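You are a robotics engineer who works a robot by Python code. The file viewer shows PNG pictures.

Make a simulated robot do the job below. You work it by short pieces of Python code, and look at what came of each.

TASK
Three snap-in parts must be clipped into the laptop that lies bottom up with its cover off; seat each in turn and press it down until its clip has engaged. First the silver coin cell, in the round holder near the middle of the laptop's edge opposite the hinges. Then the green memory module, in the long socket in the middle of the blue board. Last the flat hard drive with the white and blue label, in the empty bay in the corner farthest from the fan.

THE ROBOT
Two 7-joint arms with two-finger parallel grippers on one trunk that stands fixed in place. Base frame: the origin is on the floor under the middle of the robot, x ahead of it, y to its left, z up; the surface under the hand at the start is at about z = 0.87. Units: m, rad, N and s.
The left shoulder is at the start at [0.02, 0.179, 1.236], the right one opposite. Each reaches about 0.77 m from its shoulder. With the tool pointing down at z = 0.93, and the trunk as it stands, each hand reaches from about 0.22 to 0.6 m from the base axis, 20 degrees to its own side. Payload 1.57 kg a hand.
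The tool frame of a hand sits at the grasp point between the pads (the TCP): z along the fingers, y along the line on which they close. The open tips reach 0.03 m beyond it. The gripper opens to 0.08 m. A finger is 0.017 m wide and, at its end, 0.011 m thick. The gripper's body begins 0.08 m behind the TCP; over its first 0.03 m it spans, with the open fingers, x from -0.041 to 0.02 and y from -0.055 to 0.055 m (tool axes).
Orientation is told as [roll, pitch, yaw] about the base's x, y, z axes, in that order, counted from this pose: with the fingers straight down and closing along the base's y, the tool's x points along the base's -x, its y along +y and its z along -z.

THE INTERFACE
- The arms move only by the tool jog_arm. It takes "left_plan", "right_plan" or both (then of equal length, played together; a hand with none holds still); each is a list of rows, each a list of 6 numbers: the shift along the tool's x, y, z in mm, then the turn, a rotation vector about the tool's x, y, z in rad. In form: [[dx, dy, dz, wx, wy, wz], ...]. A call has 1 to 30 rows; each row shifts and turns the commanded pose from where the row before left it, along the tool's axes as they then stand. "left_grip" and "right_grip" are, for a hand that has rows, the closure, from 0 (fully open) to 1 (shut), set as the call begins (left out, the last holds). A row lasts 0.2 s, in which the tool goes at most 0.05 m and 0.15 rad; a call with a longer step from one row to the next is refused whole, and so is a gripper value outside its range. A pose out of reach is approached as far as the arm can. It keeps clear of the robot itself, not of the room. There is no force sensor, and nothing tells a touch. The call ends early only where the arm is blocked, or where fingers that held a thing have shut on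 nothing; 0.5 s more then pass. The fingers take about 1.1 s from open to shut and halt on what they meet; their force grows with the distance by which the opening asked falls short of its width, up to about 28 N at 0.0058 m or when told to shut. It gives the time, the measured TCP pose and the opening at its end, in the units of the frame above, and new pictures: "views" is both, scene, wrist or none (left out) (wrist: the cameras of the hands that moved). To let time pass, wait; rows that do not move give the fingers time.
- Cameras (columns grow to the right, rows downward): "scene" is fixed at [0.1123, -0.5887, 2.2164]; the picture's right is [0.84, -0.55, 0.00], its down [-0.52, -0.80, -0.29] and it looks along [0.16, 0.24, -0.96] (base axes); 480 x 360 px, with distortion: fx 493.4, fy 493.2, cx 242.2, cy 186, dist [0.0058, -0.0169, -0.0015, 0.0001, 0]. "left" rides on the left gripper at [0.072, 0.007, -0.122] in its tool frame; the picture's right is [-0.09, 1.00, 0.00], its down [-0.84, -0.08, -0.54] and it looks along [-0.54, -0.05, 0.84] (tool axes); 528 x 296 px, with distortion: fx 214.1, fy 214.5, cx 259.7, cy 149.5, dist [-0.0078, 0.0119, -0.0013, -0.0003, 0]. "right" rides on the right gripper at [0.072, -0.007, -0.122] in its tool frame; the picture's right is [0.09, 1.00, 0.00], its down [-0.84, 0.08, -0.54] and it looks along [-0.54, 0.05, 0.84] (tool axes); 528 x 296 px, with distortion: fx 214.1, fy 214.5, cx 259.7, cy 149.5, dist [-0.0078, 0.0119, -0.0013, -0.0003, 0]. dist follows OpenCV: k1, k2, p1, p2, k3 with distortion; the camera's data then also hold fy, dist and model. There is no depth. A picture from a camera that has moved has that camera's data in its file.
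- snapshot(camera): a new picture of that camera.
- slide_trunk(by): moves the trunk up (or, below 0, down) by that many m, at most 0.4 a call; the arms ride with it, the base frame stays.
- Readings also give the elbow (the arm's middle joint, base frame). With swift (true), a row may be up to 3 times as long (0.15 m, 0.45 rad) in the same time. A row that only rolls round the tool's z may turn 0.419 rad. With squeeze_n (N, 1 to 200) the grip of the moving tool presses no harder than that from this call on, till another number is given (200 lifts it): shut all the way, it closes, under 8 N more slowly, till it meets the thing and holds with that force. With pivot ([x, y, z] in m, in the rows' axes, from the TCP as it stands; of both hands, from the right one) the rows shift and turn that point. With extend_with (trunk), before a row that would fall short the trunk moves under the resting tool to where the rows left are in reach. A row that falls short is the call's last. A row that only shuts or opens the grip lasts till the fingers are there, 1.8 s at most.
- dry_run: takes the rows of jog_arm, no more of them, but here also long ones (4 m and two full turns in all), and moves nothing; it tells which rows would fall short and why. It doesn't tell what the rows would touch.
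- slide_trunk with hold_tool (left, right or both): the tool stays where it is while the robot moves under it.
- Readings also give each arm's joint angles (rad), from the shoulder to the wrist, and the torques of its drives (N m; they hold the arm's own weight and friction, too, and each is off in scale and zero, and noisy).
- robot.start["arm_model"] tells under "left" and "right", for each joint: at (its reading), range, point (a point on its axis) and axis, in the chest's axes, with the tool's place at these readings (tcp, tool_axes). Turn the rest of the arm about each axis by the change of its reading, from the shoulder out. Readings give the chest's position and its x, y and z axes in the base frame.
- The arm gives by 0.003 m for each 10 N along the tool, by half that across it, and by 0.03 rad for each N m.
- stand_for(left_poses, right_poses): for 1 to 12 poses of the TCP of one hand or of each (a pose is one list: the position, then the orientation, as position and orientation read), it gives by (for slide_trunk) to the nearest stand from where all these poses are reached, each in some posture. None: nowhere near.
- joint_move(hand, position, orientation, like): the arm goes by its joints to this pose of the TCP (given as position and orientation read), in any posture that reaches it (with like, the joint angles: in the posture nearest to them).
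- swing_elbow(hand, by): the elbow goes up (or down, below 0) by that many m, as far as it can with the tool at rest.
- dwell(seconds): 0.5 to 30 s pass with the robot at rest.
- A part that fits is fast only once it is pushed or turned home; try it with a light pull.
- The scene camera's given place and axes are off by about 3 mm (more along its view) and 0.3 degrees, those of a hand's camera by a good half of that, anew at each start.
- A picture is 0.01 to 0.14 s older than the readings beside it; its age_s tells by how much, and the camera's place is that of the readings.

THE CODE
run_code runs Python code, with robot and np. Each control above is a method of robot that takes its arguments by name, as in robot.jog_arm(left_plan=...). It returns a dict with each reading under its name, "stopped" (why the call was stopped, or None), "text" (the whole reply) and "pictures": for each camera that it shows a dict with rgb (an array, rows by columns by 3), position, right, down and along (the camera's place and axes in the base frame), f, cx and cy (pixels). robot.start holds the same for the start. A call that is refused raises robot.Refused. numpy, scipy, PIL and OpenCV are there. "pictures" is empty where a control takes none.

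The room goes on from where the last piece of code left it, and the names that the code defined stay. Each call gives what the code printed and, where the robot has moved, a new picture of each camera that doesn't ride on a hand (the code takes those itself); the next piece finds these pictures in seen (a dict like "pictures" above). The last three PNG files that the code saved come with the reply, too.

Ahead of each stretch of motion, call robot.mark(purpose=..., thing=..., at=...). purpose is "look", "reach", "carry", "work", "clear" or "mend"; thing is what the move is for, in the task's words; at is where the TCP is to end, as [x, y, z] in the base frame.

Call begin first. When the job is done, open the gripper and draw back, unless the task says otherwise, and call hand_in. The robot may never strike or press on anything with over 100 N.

Request:
begin()

```text
The code runs in /workdir/runs/start0.
time: 0.0
left_position: [0.396, -0.0735, 1.271]
left_orientation: [0.001, 0.001, -0.001]
left_finger_gap: 0.0798
left_joint angles: [1.995, -0.033, -1.288, 1.047, -1.307, 1.998, -1.943]
left_joint torques: [12.36, 2.05, 4.49, -0.52, -0.01, -0.03, -0.11]
left_elbow: [0.2816, 0.1442, 1.3634]
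right_position: [0.2755, -0.4228, 1.1397]
right_orientation: [-0.001, -0.001, 0.0]
right_finger_gap: 0.0802
right_joint angles: [-0.585, 1.508, 1.035, 1.911, 1.676, -2.011, 0.318]
right_joint torques: [4.35, 8.75, 4.89, -0.1, -0.03, 0.04, 0.01]
right_elbow: [0.0361, -0.4708, 1.233]
trunk travel left (down, up): [-0.289, 0.281]
chest position: [0.0003, -0.0002, 1.2364]
chest axes: [[1.0, -0.0002, 0.0], [0.0002, 1.0, 0.0], [0.0, 0.0, 1.0]]
at 0 s; pictures: scene
```

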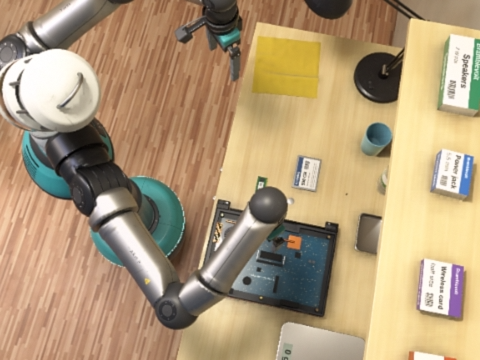

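```python
from PIL import Image
import cv2
print(robot.start.keys())
print({k:v for k,v in robot.start.items() if k not in('pictures','text')})
P={}
for c in ['scene','left','right']:
    r=robot.snapshot(camera=c)
    p=r['pictures'][c]; P[c]=p
    print(c,{k:v for k,v in p.items() if k!='rgb'})
    im=Image.fromarray(p['rgb']); im=im.resize((im.width*3,im.height*3),Image.LANCZOS); im.save(c+'.png')
```

```text
dict_keys(['stopped', 'text', 'time', 'left_position', 'left_orientation', 'left_finger_gap', 'left_joint angles', 'left_joint torques', 'left_elbow', 'right_position', 'right_orientation', 'right_finger_gap', 'right_joint angles', 'right_joint torques', 'right_elbow', 'trunk travel left (down, up)', 'chest position', 'chest axes', 'pictures', 'arm_model'])
{'stopped': None, 'time': 0.0, 'left_position': [0.396, -0.0735, 1.271], 'left_orientation': [0.001, 0.001, -0.001], 'left_finger_gap': 0.0798, 'left_joint angles': [1.995, -0.033, -1.288, 1.047, -1.307, 1.998, -1.943], 'left_joint torques': [12.36, 2.05, 4.49, -0.52, -0.01, -0.03, -0.11], 'left_elbow': [0.2816, 0.1442, 1.3634], 'right_position': [0.2755, -0.4228, 1.1397], 'right_orientation': [-0.001, -0.001, 0.0], 'right_finger_gap': 0.0802, 'right_joint angles': [-0.585, 1.508, 1.035, 1.911, 1.676, -2.011, 0.318], 'right_joint torques': [4.35, 8.75, 4.89, -0.1, -0.03, 0.04, 0.01], 'right_elbow': [0.0361, -0.4708, 1.233], 'trunk travel left (down, up)': [-0.289, 0.281], 'chest position': [0.0003, -0.0002, 1.2364], 'chest axes': [[1.0, -0.0002, 0.0], [0.0002, 1.0, 0.0], [0.0, 0.0, 1.0]], 'arm_model': {'left': {'at': [1.99578, -0.03316, -1.28805, 1.04702, -1.30812, 1.99858, -1.9422], 'range': [[-1.15192, 2.96706], [-0.40143, 2.56563], [-2.56563, 2.56563], [0.03491, 2.51327], [-2.86234, 2.86234], [-2.00713, 2.00713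], [-3.00197, 3.00197]], 'point': [[0.02, 0.1132, 0.0], [0.02, 0.1792, 0.0], [0.0995, 0.1763, 0.036], [0.2811, 0.1424, 0.1268], [0.3339, 0.0822, 0.1692], [0.3943, -0.0727, 0.245], [0.3943, -0.0727, 0.19]], 'axis': [[0.0, -1.0, 0.0], [-0.4123, 0.0, 0.9111], [-0.9106, 0.0332, -0.4121], [0.3875, -0.2788, -0.8787], [-0.3306, 0.8477, -0.4148], [0.9317, 0.3633, 0.0], [0.0, 0.0, 1.0]], 'slides': [False, False, False, False, False, False, False], 'tcp': [0.3943, -0.0727, 0.035], 'tool_axes': [[-1.0, -0.0004, 0.0], [-0.0004, 1.0, 0.0], [0.0, 0.0, -1.0]]}, 'right': {'at': [-0.58538, 1.50849, 1.03428, 1.91183, 1.67569, -2.0101, 0.31835], 'range': [[-1.15192, 2.96706], [-0.40143, 2.56563], [-2.56563, 2.56563], [0.03491, 2.51327], [-2.86234, 2.86234], [-2.00713, 2.00713], [-3.00197, 3.00197]], 'point': [[0.02, -0.1132, 0.0], [0.02, -0.1792, 0.0], [0.017, -0.2664, -0.0045], [0.0355, -0.4714, -0.0029], [0.117, -0.4741, 0.0364], [0.2742, -0.4223, 0.1141], [0.2742, -0.4224, 0.0591]], 'axis': [[0.0, -1.0, 0.0], [-0.8335, 0.0, 0.5526], [-0.0344, -0.9981, -0.0519], [-0.4344, -0.0318, 0.9001], [0.8597, 0.2834, 0.4249], [0.3126, -0.9499, 0.001], [0.0, -0.0011, -1.0]], 'slides': [False, False, False, False, False, False, False], 'tcp': [0.2742, -0.4226, -0.0959], 'tool_axes': [[-1.0, 0.0005, 0.0], [0.0005, 1.0, -0.0011], [0.0, -0.0011, -1.0]]}}}
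scene {'position': array([ 0.1123, -0.5887,  2.2164]), 'right': array([ 0.8384, -0.545 ,  0.    ]), 'down': array([-0.5213, -0.8021, -0.2914]), 'along': array([ 0.1588,  0.2443, -0.9566]), 'f': 493.4, 'cx': 242.2, 'cy': 186.0, 'fy': 493.2, 'dist': array([ 0.0058, -0.0169, -0.0015,  0.0001,  0.    ]), 'model': 'radial', 'age_s': 0.05}
left {'position': array([ 0.3221, -0.0657,  1.393 ]), 'right': array([ 9.370e-02,  9.956e-01, -6.000e-04]), 'down': array([ 0.8362, -0.0784,  0.5428]), 'along': array([ 0.5403, -0.0513, -0.8399]), 'f': 214.1, 'cx': 259.7, 'cy': 149.5, 'fy': 214.5, 'dist': array([-0.0078,  0.0119, -0.0013, -0.0003,  0.    ]), 'model': 'radial', 'age_s': 0.039}
right {'position': array([ 0.2014, -0.4288,  1.2624]), 'right': array([-9.020e-02,  9.959e-01,  8.000e-04]), 'down': array([0.8368, 0.0753, 0.5423]), 'along': array([ 0.54  ,  0.0497, -0.8402]), 'f': 214.1, 'cx': 259.7, 'cy': 149.5, 'fy': 214.5, 'dist': array([-0.0078,  0.0119, -0.0013, -0.0003,  0.    ]), 'model': 'radial', 'age_s': 0.027}
at 0 s; pictures: scene.png, left.png, right.png
```

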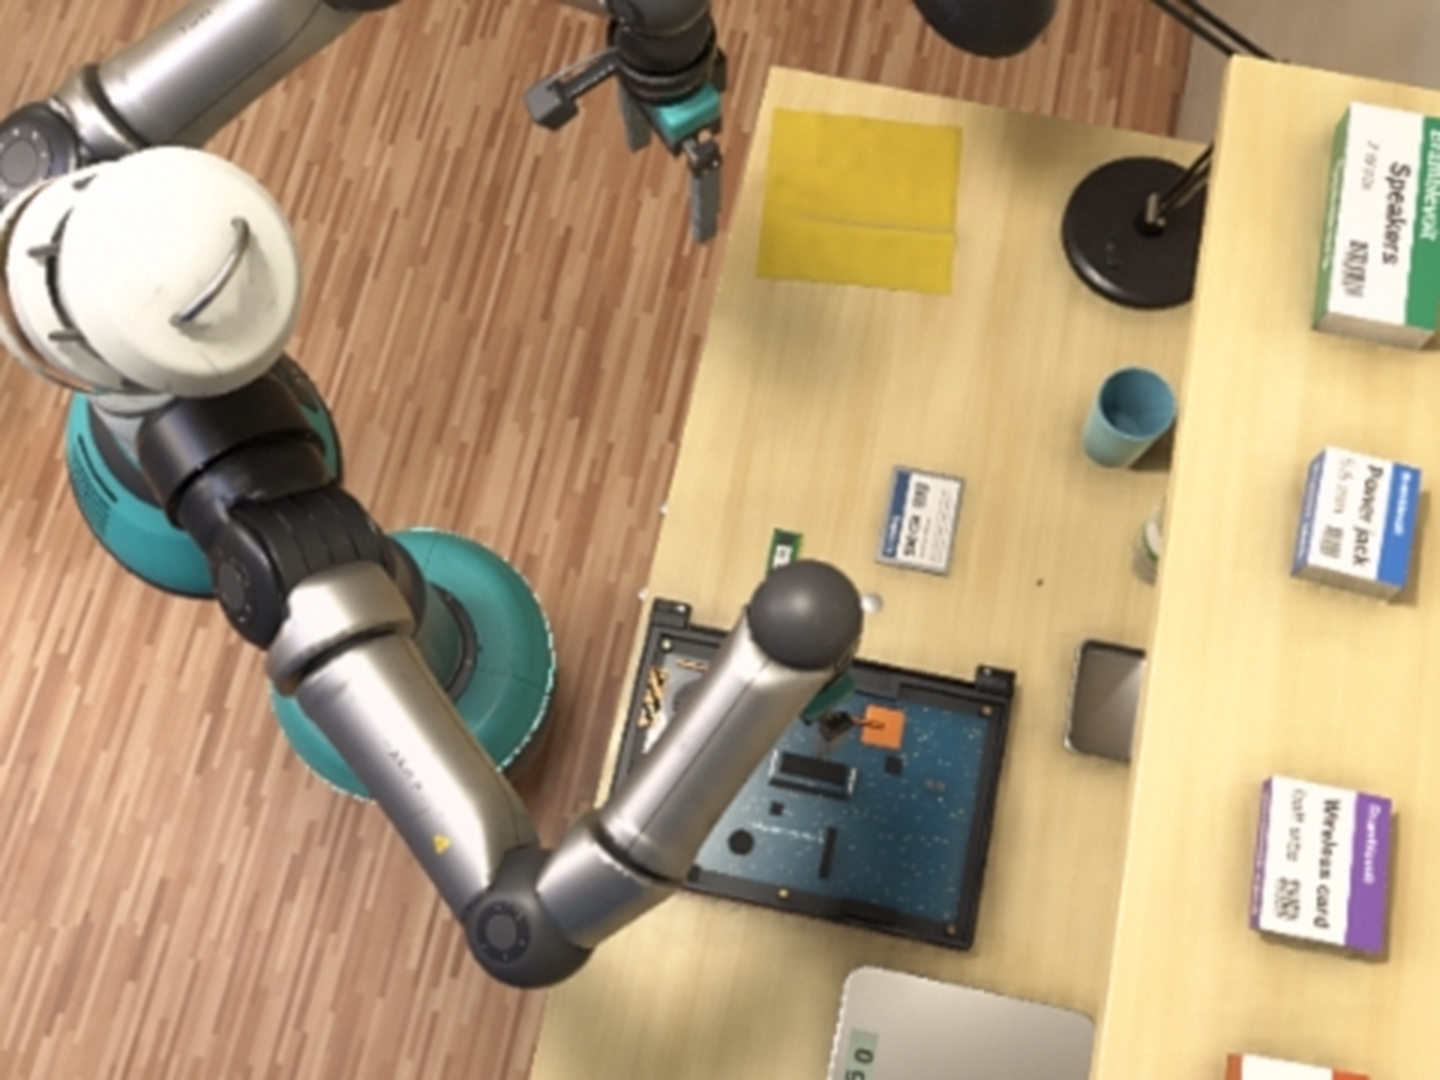

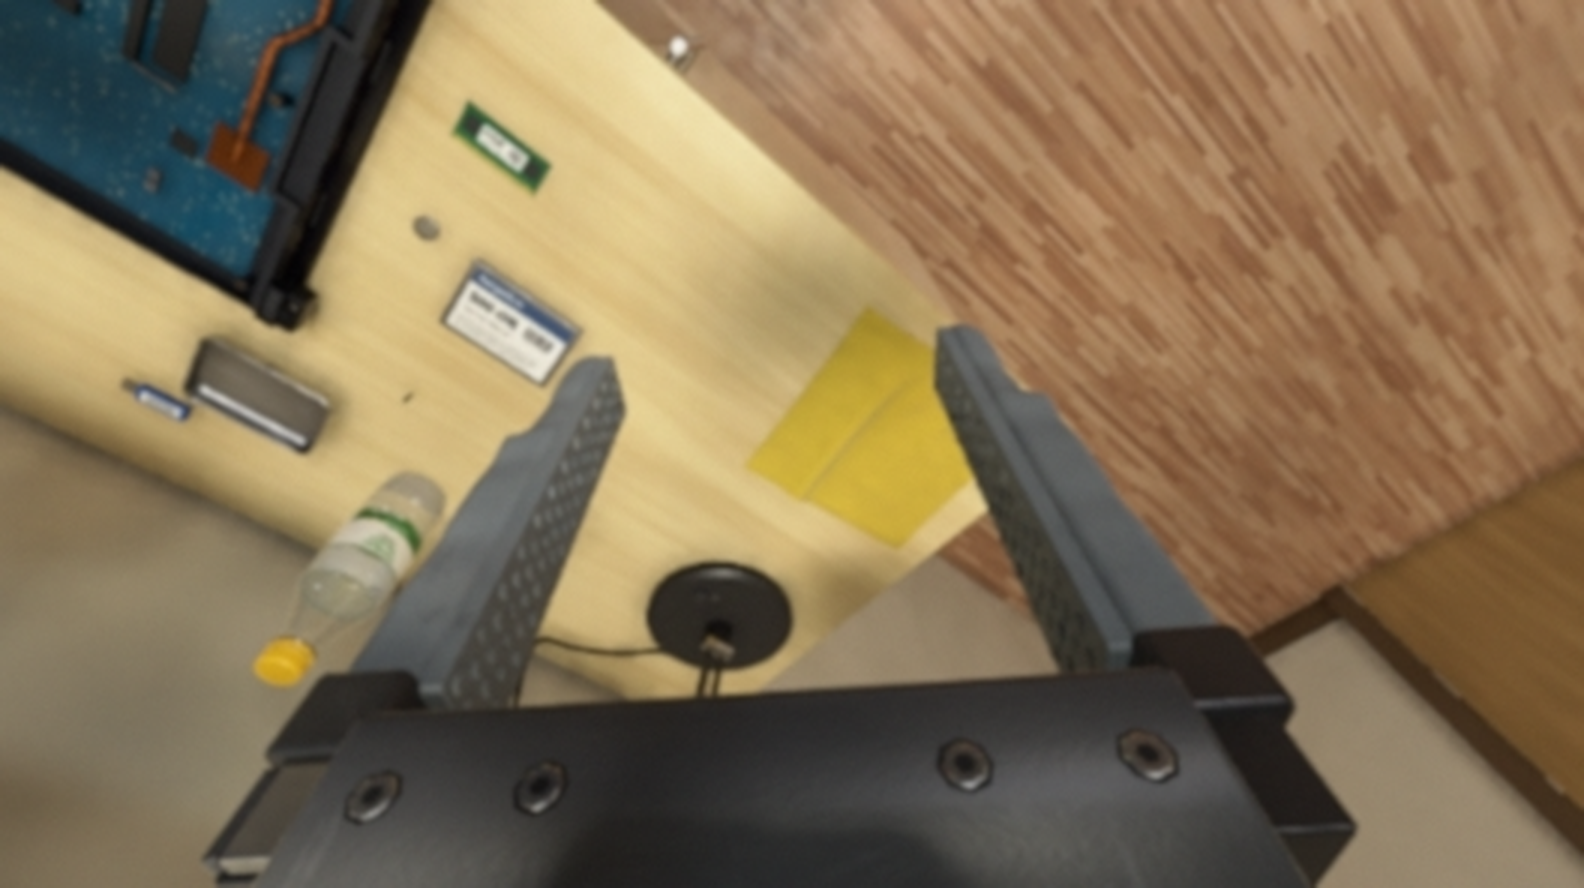

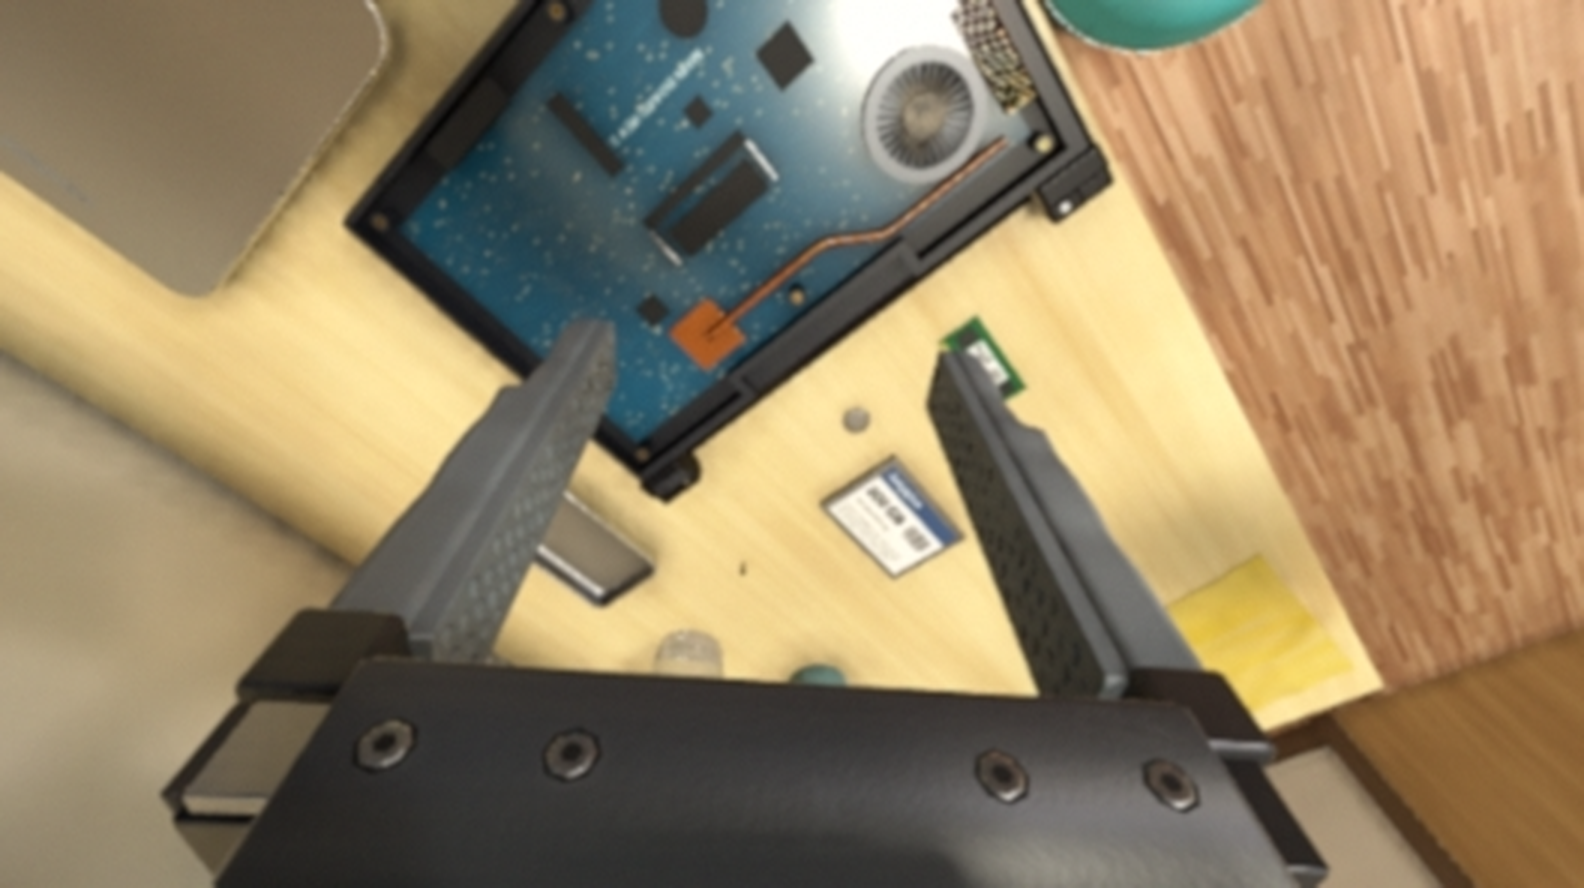

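```python
from scipy.spatial.transform import Rotation as Rot
from PIL import ImageDraw
def Kof(p): return np.array([[p['f'],0,p['cx']],[0,p['fy'],p['cy']],[0,0,1.]])
def Rof(p):
    R=np.array([p['right'],p['down'],p['along']],float); u,s,vt=np.linalg.svd(R); return u@vt
def ray(p,uv):
    n=cv2.undistortPoints(np.array(uv,float).reshape(-1,1,2),Kof(p),np.array(p['dist'])).reshape(2)
    d=Rof(p).T@np.array([n[0],n[1],1]); return d/np.linalg.norm(d)
def onz(p,uv,z):
    d=ray(p,uv); o=np.array(p['position']); return o+d*(z-o[2])/d[2]
def proj(p,X):
    X=np.array(X,float).reshape(-1,3)
    Xc=(X-p['position'])@Rof(p).T
    x=Xc[:,0]/Xc[:,2]; y=Xc[:,1]/Xc[:,2]
    k1,k2,p1,p2,k3=p['dist']; r2=x*x+y*y; f=1+k1*r2+k2*r2*r2+k3*r2**3
    xd=x*f+2*p1*x*y+p2*(r2+2*x*x); yd=y*f+p1*(r2+2*y*y)+2*p2*x*y
    return np.c_[p['f']*xd+p['cx'],p['fy']*yd+p['cy']]
def tri(obs):
    A=np.zeros((3,3));b=np.zeros(3)
    for p,uv in obs:
        d=ray(p,uv);M=np.eye(3)-np.outer(d,d);A+=M;b+=M@p['position']
    X=np.linalg.solve(A,b)
    return X,[np.round(proj(p,X)[0]-uv,2) for p,uv in obs]
def ortho(p,c,z,half=0.1,res=0.0002,ang=0,grid=0.01,name=None,gain=1.0,gamma=1.0):
    # picture: right = e1 (ang from base x), up = e2
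    n=int(round(2*half/res)); e1=np.array([np.cos(ang),np.sin(ang)]); e2=np.array([-e1[1],e1[0]])
    a=(np.arange(n)-n/2)*res
    A,B=np.meshgrid(a,-a)
    XY=np.array(c[:2])+A[...,None]*e1+B[...,None]*e2
    X=np.concatenate([XY,np.full((n,n,1),z)],-1)
    uv=proj(p,X).reshape(n,n,2).astype(np.float32)
    im=cv2.remap(p['rgb'].astype(np.float32),uv[...,0],uv[...,1],cv2.INTER_CUBIC)
    im=np.clip(255*gain*(np.clip(im,0,255)/255)**gamma,0,255).astype(np.uint8)
    I=Image.fromarray(im)
    if grid:
        d=ImageDraw.Draw(I)
        k=int(half/grid)
        for i in range(-k,k+1):
            for j in range(-k,k+1):
                x=n/2+i*grid/res;y=n/2-j*grid/res
                d.ellipse([x-1,y-1,x+1,y+1],fill=(255,0,0))
            d.text((n/2+i*grid/res-6,2),'%d'%round(i*grid*1000),fill=(255,0,255))
            d.text((2,n/2-i*grid/res-5),'%d'%round(i*grid*1000),fill=(255,0,255))
    if name: I.save(name)
    return I
def crop(p,box,s=8,name=None,gain=1,gamma=1):
    x0,y0,x1,y1=box
    a=p['rgb'][y0:y1,x0:x1].astype(np.float32)
    a=cv2.resize(a,None,fx=s,fy=s,interpolation=cv2.INTER_CUBIC)
    I=Image.fromarray(np.clip(255*gain*(np.clip(a,0,255)/255)**gamma,0,255).astype(np.uint8))
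    d=ImageDraw.Draw(I)
    for x in range((x0+9)//10*10,x1,10):
        d.text(((x-x0+.5)*s-8,0),str(x),fill=(255,0,255))
        for y in range((y0+9)//10*10,y1,10):
            X=(x-x0+.5)*s;Y=(y-y0+.5)*s;d.ellipse([X-1,Y-1,X+1,Y+1],fill=(255,0,0))
    for y in range((y0+9)//10*10,y1,10): d.text((0,(y-y0+.5)*s-5),str(y),fill=(255,0,255))
    if name:I.save(name)
    return I
def s3(u,v): return ((u+.5)/3-.5,(v+.5)/3-.5)
def snap(c,n=6):
    ps=[robot.snapshot(camera=c)['pictures'][c] for i in range(n)]
    p=dict(ps[-1]); p['rgb']=np.mean([q['rgb'].astype(np.float32) for q in ps],0)
    for k in ('position','right','down','along'): p[k]=np.mean([q[k] for q in ps],0)
    p['sd']=float(np.std([q['rgb'].astype(np.float32) for q in ps],0).mean())
    return p
for c in P: P[c]=snap(c); print(P[c]['sd'])
print('coin',tri([(P['scene'],s3(871,603)),(P['left'],s3(426,227)),(P['right'],s3(855,418))]))
print('hdd c',tri([(P['scene'],s3(877,562)),(P['left'],s3(478,260)),(P['right'],s3(894,456))]))
print('hdd c',tri([(P['scene'],s3(947,574)),(P['left'],s3(441,320)),(P['right'],s3(822,504))]))
print('hdd c',tri([(P['scene'],s3(964,478)),(P['left'],s3(543,385)),(P['right'],s3(895,577))]))
print('orange',tri([(P['scene'],s3(883,727)),(P['left'],s3(238,156)),(P['right'],s3(707,334))]))
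print('holder',tri([(P['scene'],s3(741,841)),(P['right'],s3(683,12))]))
ortho(P['right'],(0.33,-0.42),0.88,half=0.25,res=0.0005,grid=0.05,name='a.png')
ortho(P['scene'],(0.33,-0.42),0.88,half=0.25,res=0.0005,grid=0.05,name='b.png')
ortho(P['left'],(0.33,-0.42),0.88,half=0.25,res=0.0005,grid=0.05,name='c.png')
```

```text
0.6558528542518616
6.092843055725098
4.513662815093994
coin (array([ 0.42355846, -0.35572178,  0.87167273]), [array([-0.33,  0.45]), array([ 0.34, -0.07]), array([-0.14,  0.78])])
hdd c (array([ 0.45204753, -0.32400033,  0.87181974]), [array([-0.42, -0.18]), array([ 0.19, -0.27]), array([-0.79,  0.49])])
hdd c (array([ 0.49865777, -0.37105897,  0.87495381]), [array([-0.65,  0.24]), array([0.49, 0.05]), array([-0.68,  0.68])])
hdd c (array([ 0.56702546, -0.30201858,  0.8765159 ]), [array([-0.81,  0.45]), array([0.55, 0.33]), array([-0.65,  0.6 ])])
orange (array([ 0.36148708, -0.45994714,  0.89042978]), [array([-0.7 ,  0.38]), array([0.43, 0.49]), array([-0.31,  0.65])])
holder (array([ 0.19838859, -0.47542329,  0.89514125]), [array([-0.52,  0.12]), array([-0.36,  1.1 ])])
at 0 s; pictures: a.png, b.png, c.png
```

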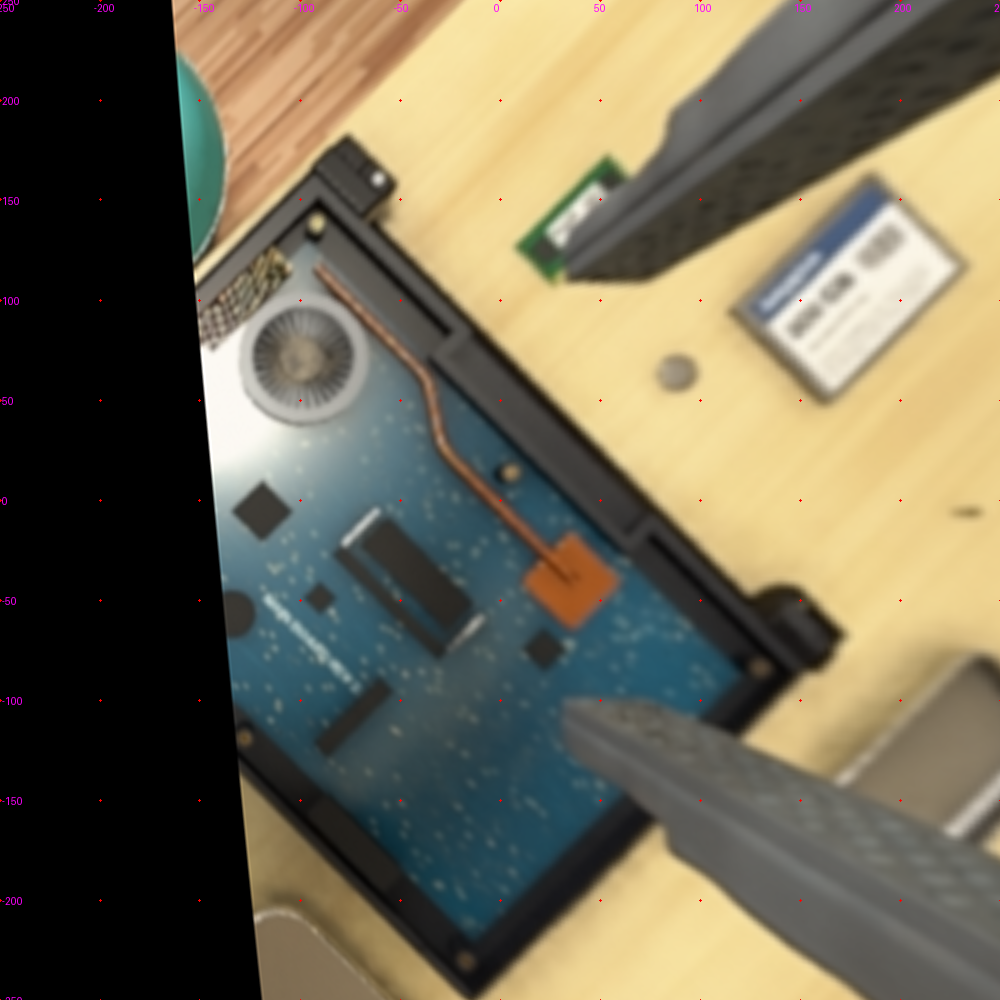

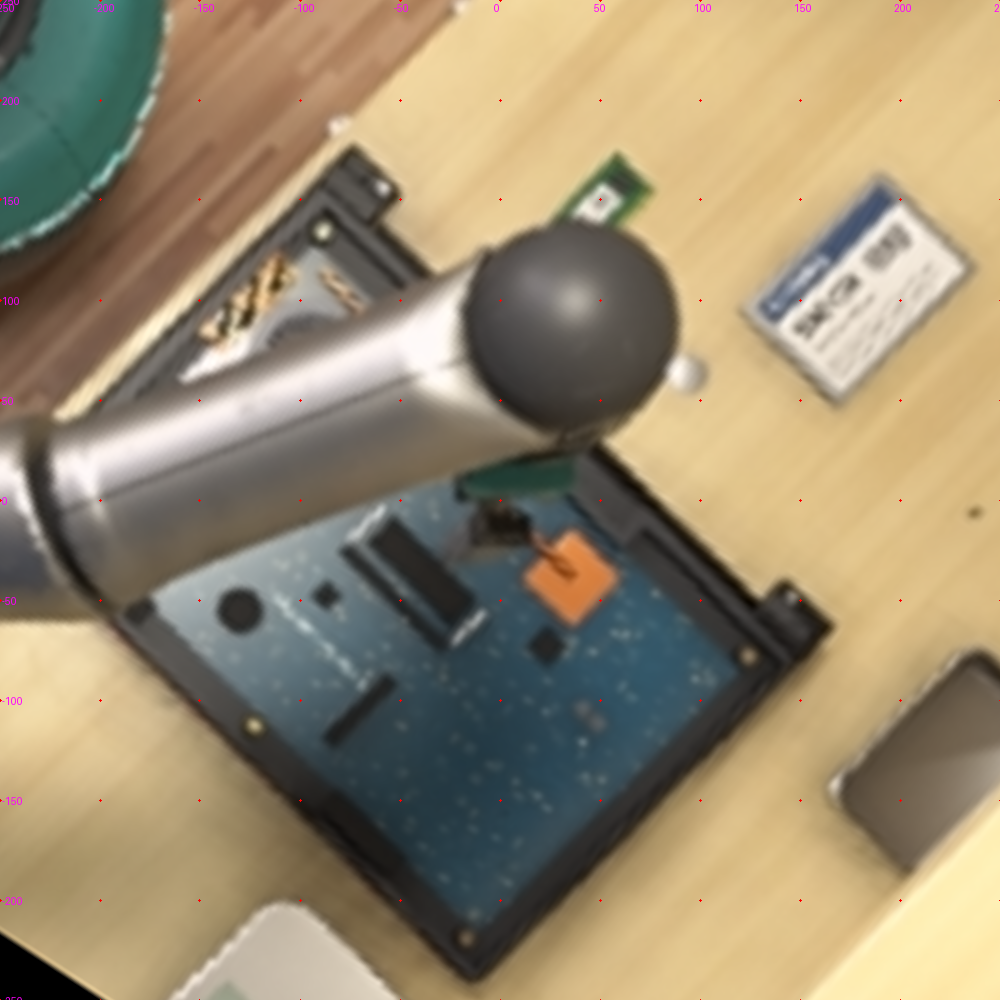

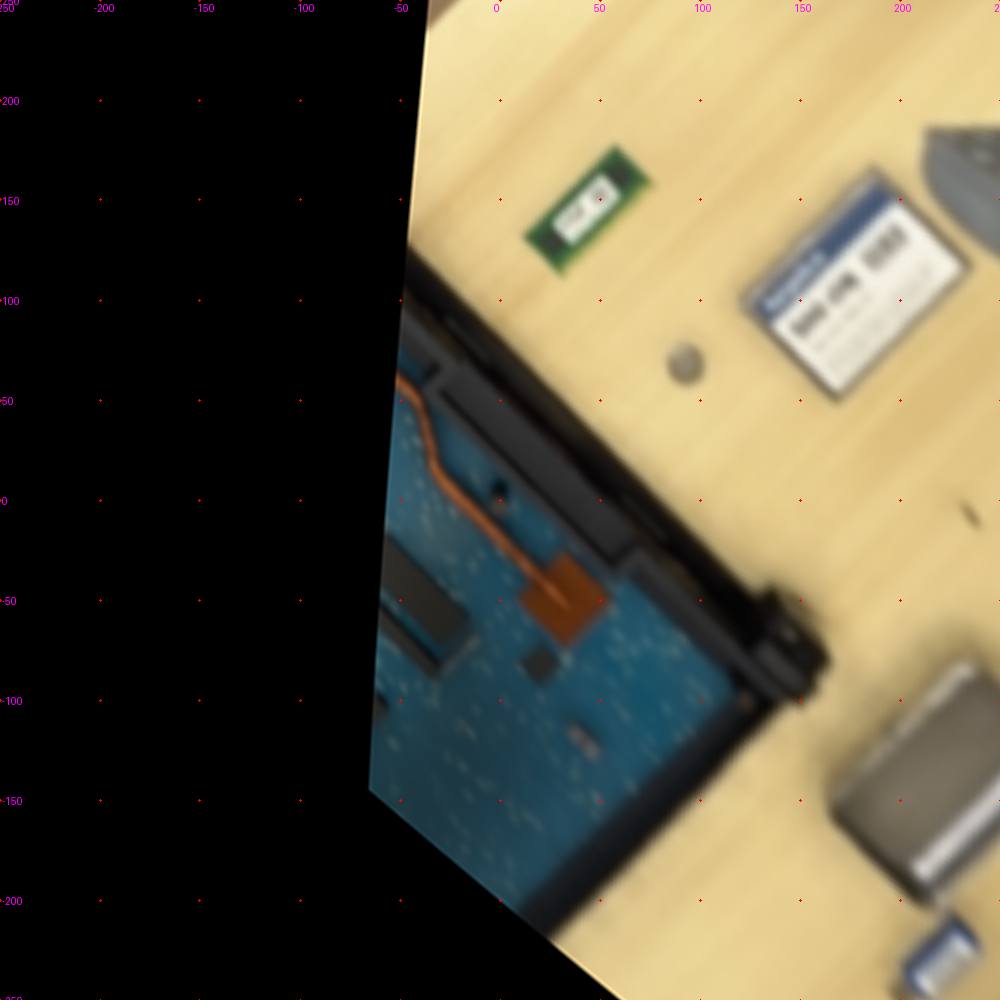

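```python
P['right']=snap('right',30); P['left']=snap('left',20)
print(robot.snapshot(camera='scene').get('time'))
A=np.radians(-44)
ortho(P['right'],(0.27,-0.51),0.888,half=0.12,res=0.0002,ang=A,grid=0.02,name='a.png',gamma=0.6)
ortho(P['scene'],(0.27,-0.51),0.888,half=0.12,res=0.0002,ang=A,grid=0.02,name='b.png',gamma=0.6)
crop(P['right'],(110,0,290,130),8,'c.png',gamma=0.6)
```

```text
None
at 0 s; pictures: a.png, b.png, c.png
```

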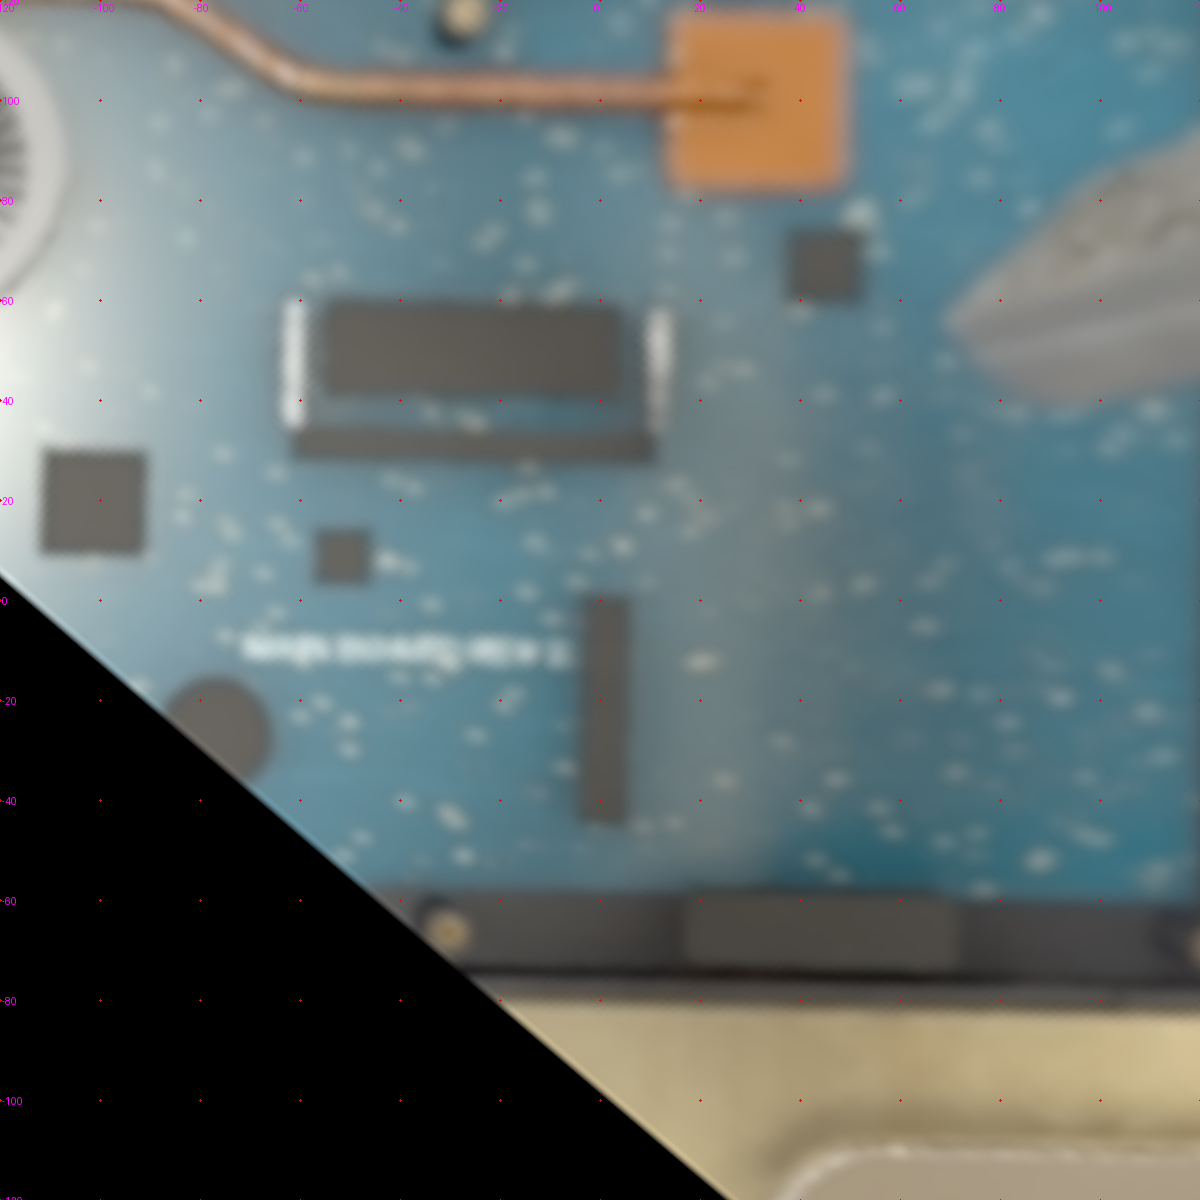

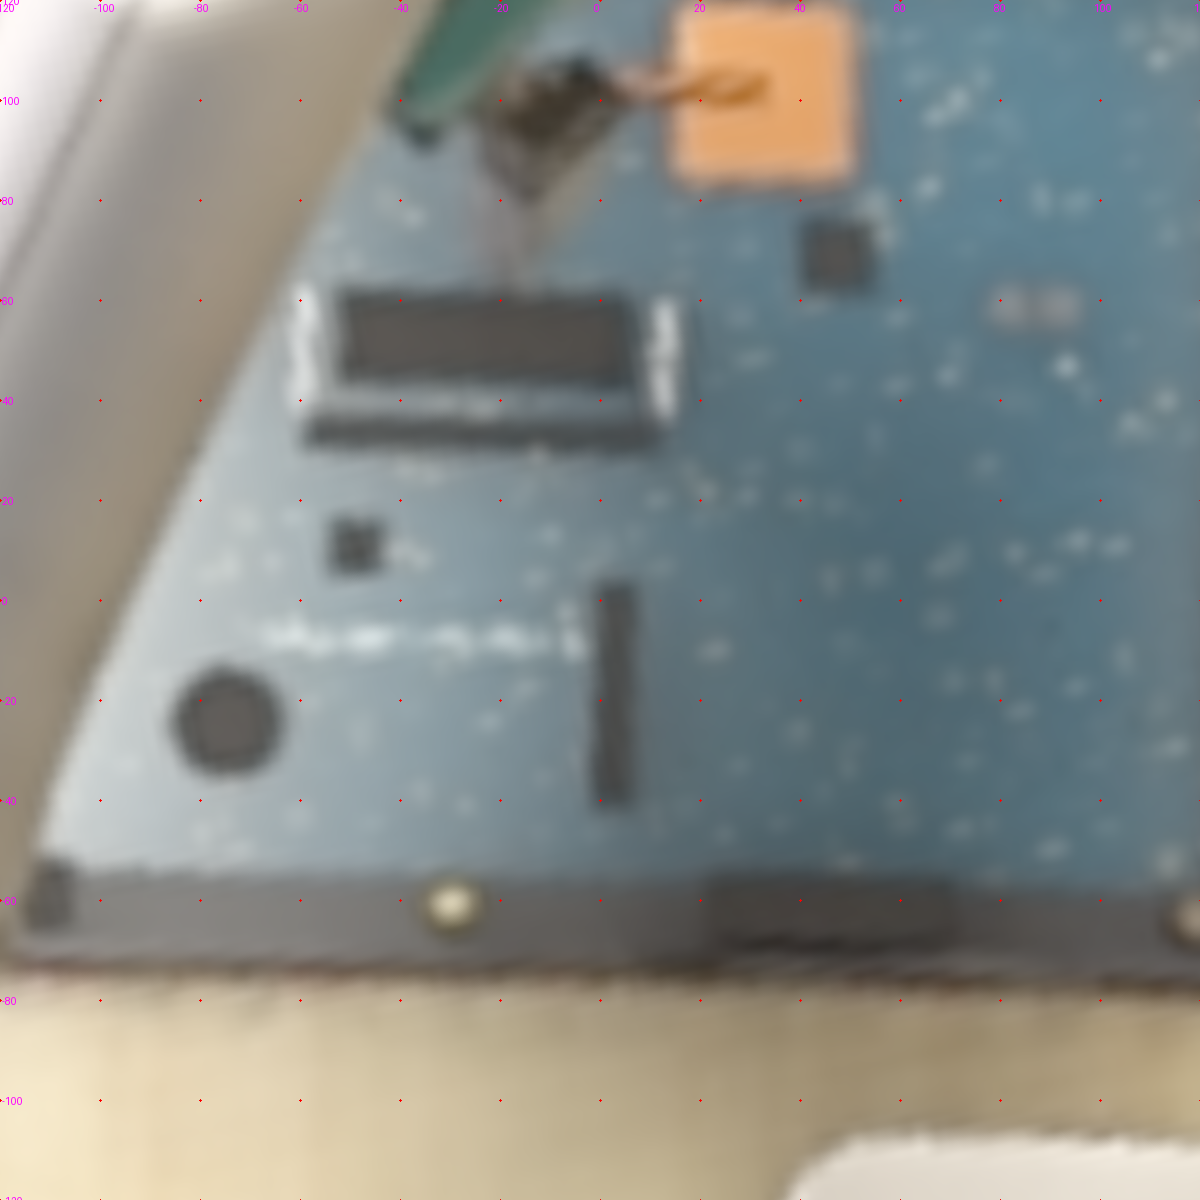

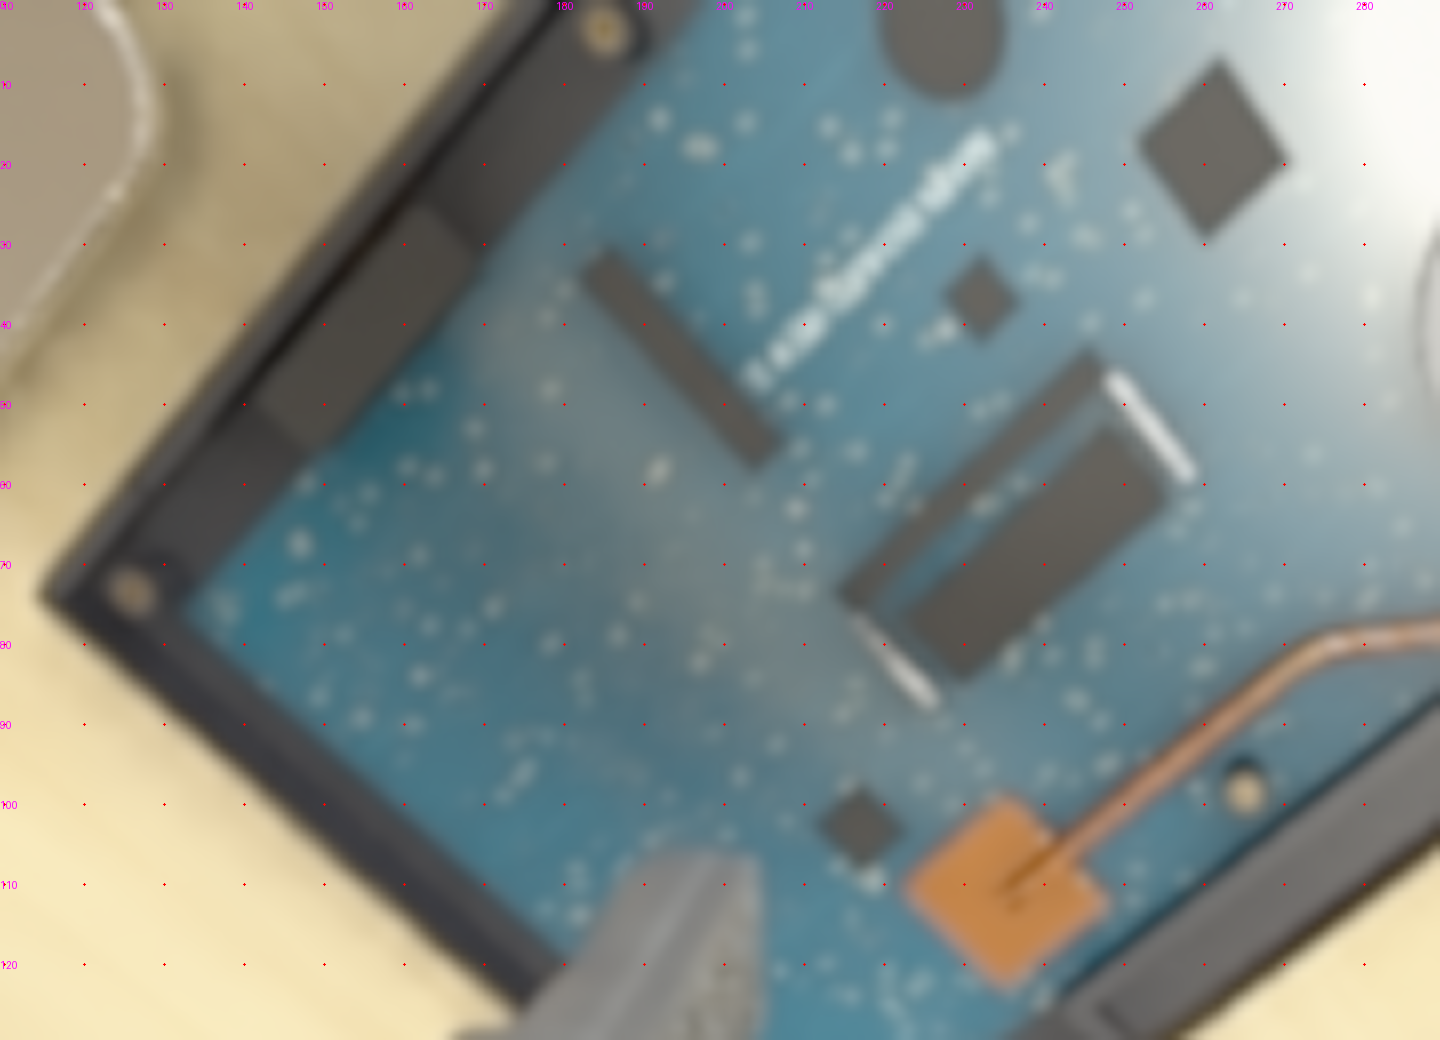

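```python
R0=np.diag([-1.,1,-1])
def Rtool(o): return Rot.from_euler('xyz',o).as_matrix()@R0
def Ryaw(deg): return Rtool([0,0,np.radians(deg)])
CMD={'p':np.array(robot.start['right_position']),'R':Rtool(robot.start['right_orientation'])}
LAST=robot.start; LOG=[]
def rows_from(poses,p0=None,R_0=None):
    p=CMD['p'] if p0 is None else p0; R=CMD['R'] if R_0 is None else R_0; rows=[]
    for q,S in poses:
        d=R.T@(q-p)*1000; w=Rot.from_matrix(R.T@S).as_rotvec()
        rows.append([float(x) for x in np.r_[d,w]]); p,R=q,S
    return rows
def path(p1,R1=None,via=(),vmax=0.035,wmax=0.12,nmin=2,rot=(0,1)):
    p0,Ra=CMD['p'],CMD['R']; R1=Ra if R1 is None else R1
    C=np.array([p0,*via,p1],float); t=np.linspace(0,1,400)
    from scipy.special import comb
    m=len(C)-1; B=sum(comb(m,i)*(t**i*(1-t)**(m-i))[:,None]*C[i] for i in range(m+1))
    s=np.r_[0,np.cumsum(np.linalg.norm(np.diff(B,axis=0),axis=1))]; L=s[-1]
    w=Rot.from_matrix(Ra.T@R1).as_rotvec()
    for n in range(nmin,31):
        u=np.arange(1,n+1)/n; e=0.35*u+0.65*(3*u*u-2*u**3)
        poses=[(np.array([np.interp(x*L,s,B[:,k]) for k in range(3)]) if L>1e-9 else p0.copy(),Ra@Rot.from_rotvec(w*np.clip((x-rot[0])/(rot[1]-rot[0]),0,1)).as_matrix()) for x in e]
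        r=np.array(rows_from(poses))
        if np.linalg.norm(r[:,:3],axis=1).max()<=vmax*1000 and np.linalg.norm(r[:,3:],axis=1).max()<=wmax: break
    return poses
def show(r):
    print('t',r['time'],'stop',r['stopped'],'pos',r['right_position'],'cmd',np.round(CMD['p'],4),'ori',r['right_orientation'],'gap',r['right_finger_gap'])
    print('   q',r['right_joint angles'],'tau',r['right_joint torques'],'chest',r['chest position'],'elb',r['right_elbow'])
def play(poses,grip=None,**kw):
    global LAST
    a=dict(right_plan=rows_from(poses),**kw)
    if grip is not None:a['right_grip']=grip
    r=robot.jog_arm(**a)
    CMD['p'],CMD['R']=poses[-1][0].copy(),poses[-1][1].copy(); LAST=r; LOG.append((dict(CMD),r)); show(r)
    if r['stopped']: print(r['text'])
    return r
V={}
def view(name,n=24):
    p=snap('right',n); p['tcp']=np.array(LAST['right_position']); p['Rt']=Rtool(LAST['right_orientation']); p['gap']=LAST['right_finger_gap']; p['cmd']=dict(CMD); V[name]=p; return p
def full(p,name,s=3,gamma=1): crop_=crop(p,(0,0,p['rgb'].shape[1],p['rgb'].shape[0]),s,None,gamma=gamma); Image.fromarray(np.clip(255*(np.clip(cv2.resize(p['rgb'].astype(np.float32),None,fx=s,fy=s,interpolation=cv2.INTER_CUBIC),0,255)/255)**gamma,0,255).astype(np.uint8)).save(name)
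view('start')
E1=np.array([np.cos(A),np.sin(A),0]);E2=np.array([-np.sin(A),np.cos(A),0])
print(robot.stand_for(right_poses=[[0.4236,-0.3557,0.9,0,0,0],[0.198,-0.476,0.92,0,0,0],[0.375,-0.276,0.9,0,0,0.8],[0.284,-0.458,0.92,0,0,-0.77],[0.51,-0.313,0.9,0,0,0.8],[0.295,-0.565,0.92,0,0,-0.77]])['text'])
ps=path([0.4236,-0.3557,0.955],Ryaw(0),via=[[0.4236,-0.3557,1.06]])
print(len(ps)); print(robot.dry_run(right_plan=rows_from(ps))['text'])
seq=[([0.4236,-0.3557,0.955],0),([0.4236,-0.3557,0.9],0),([0.4236,-0.3557,0.97],0),([0.198,-0.476,0.97],0),([0.198,-0.476,0.92],0),([0.198,-0.476,0.97],0),([0.375,-0.276,0.97],46),([0.375,-0.276,0.9],46),([0.375,-0.276,0.97],46),([0.284,-0.458,0.97],-44),([0.284,-0.458,0.92],-44),([0.284,-0.458,0.97],-44),([0.51,-0.313,0.97],46),([0.51,-0.313,0.9],46),([0.51,-0.313,0.97],46),([0.295,-0.565,0.97],-44),([0.295,-0.565,0.915],-44)]
print(robot.dry_run(right_plan=rows_from([(np.array(a),Ryaw(b)) for a,b in seq]))['text'])
```

```text
by: -0.1
10
every row is in reach
right hand would fall short: row 13, 14, 15 (row 13: joint 1, 2 at its end (1 is at the shoulder); short by 0.014 m and 0.07 rad; another posture of the arm reaches the last pose; with extend_with the robot looks for a place from which the rows are in reach)
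at 0 s; pictures: scene
```

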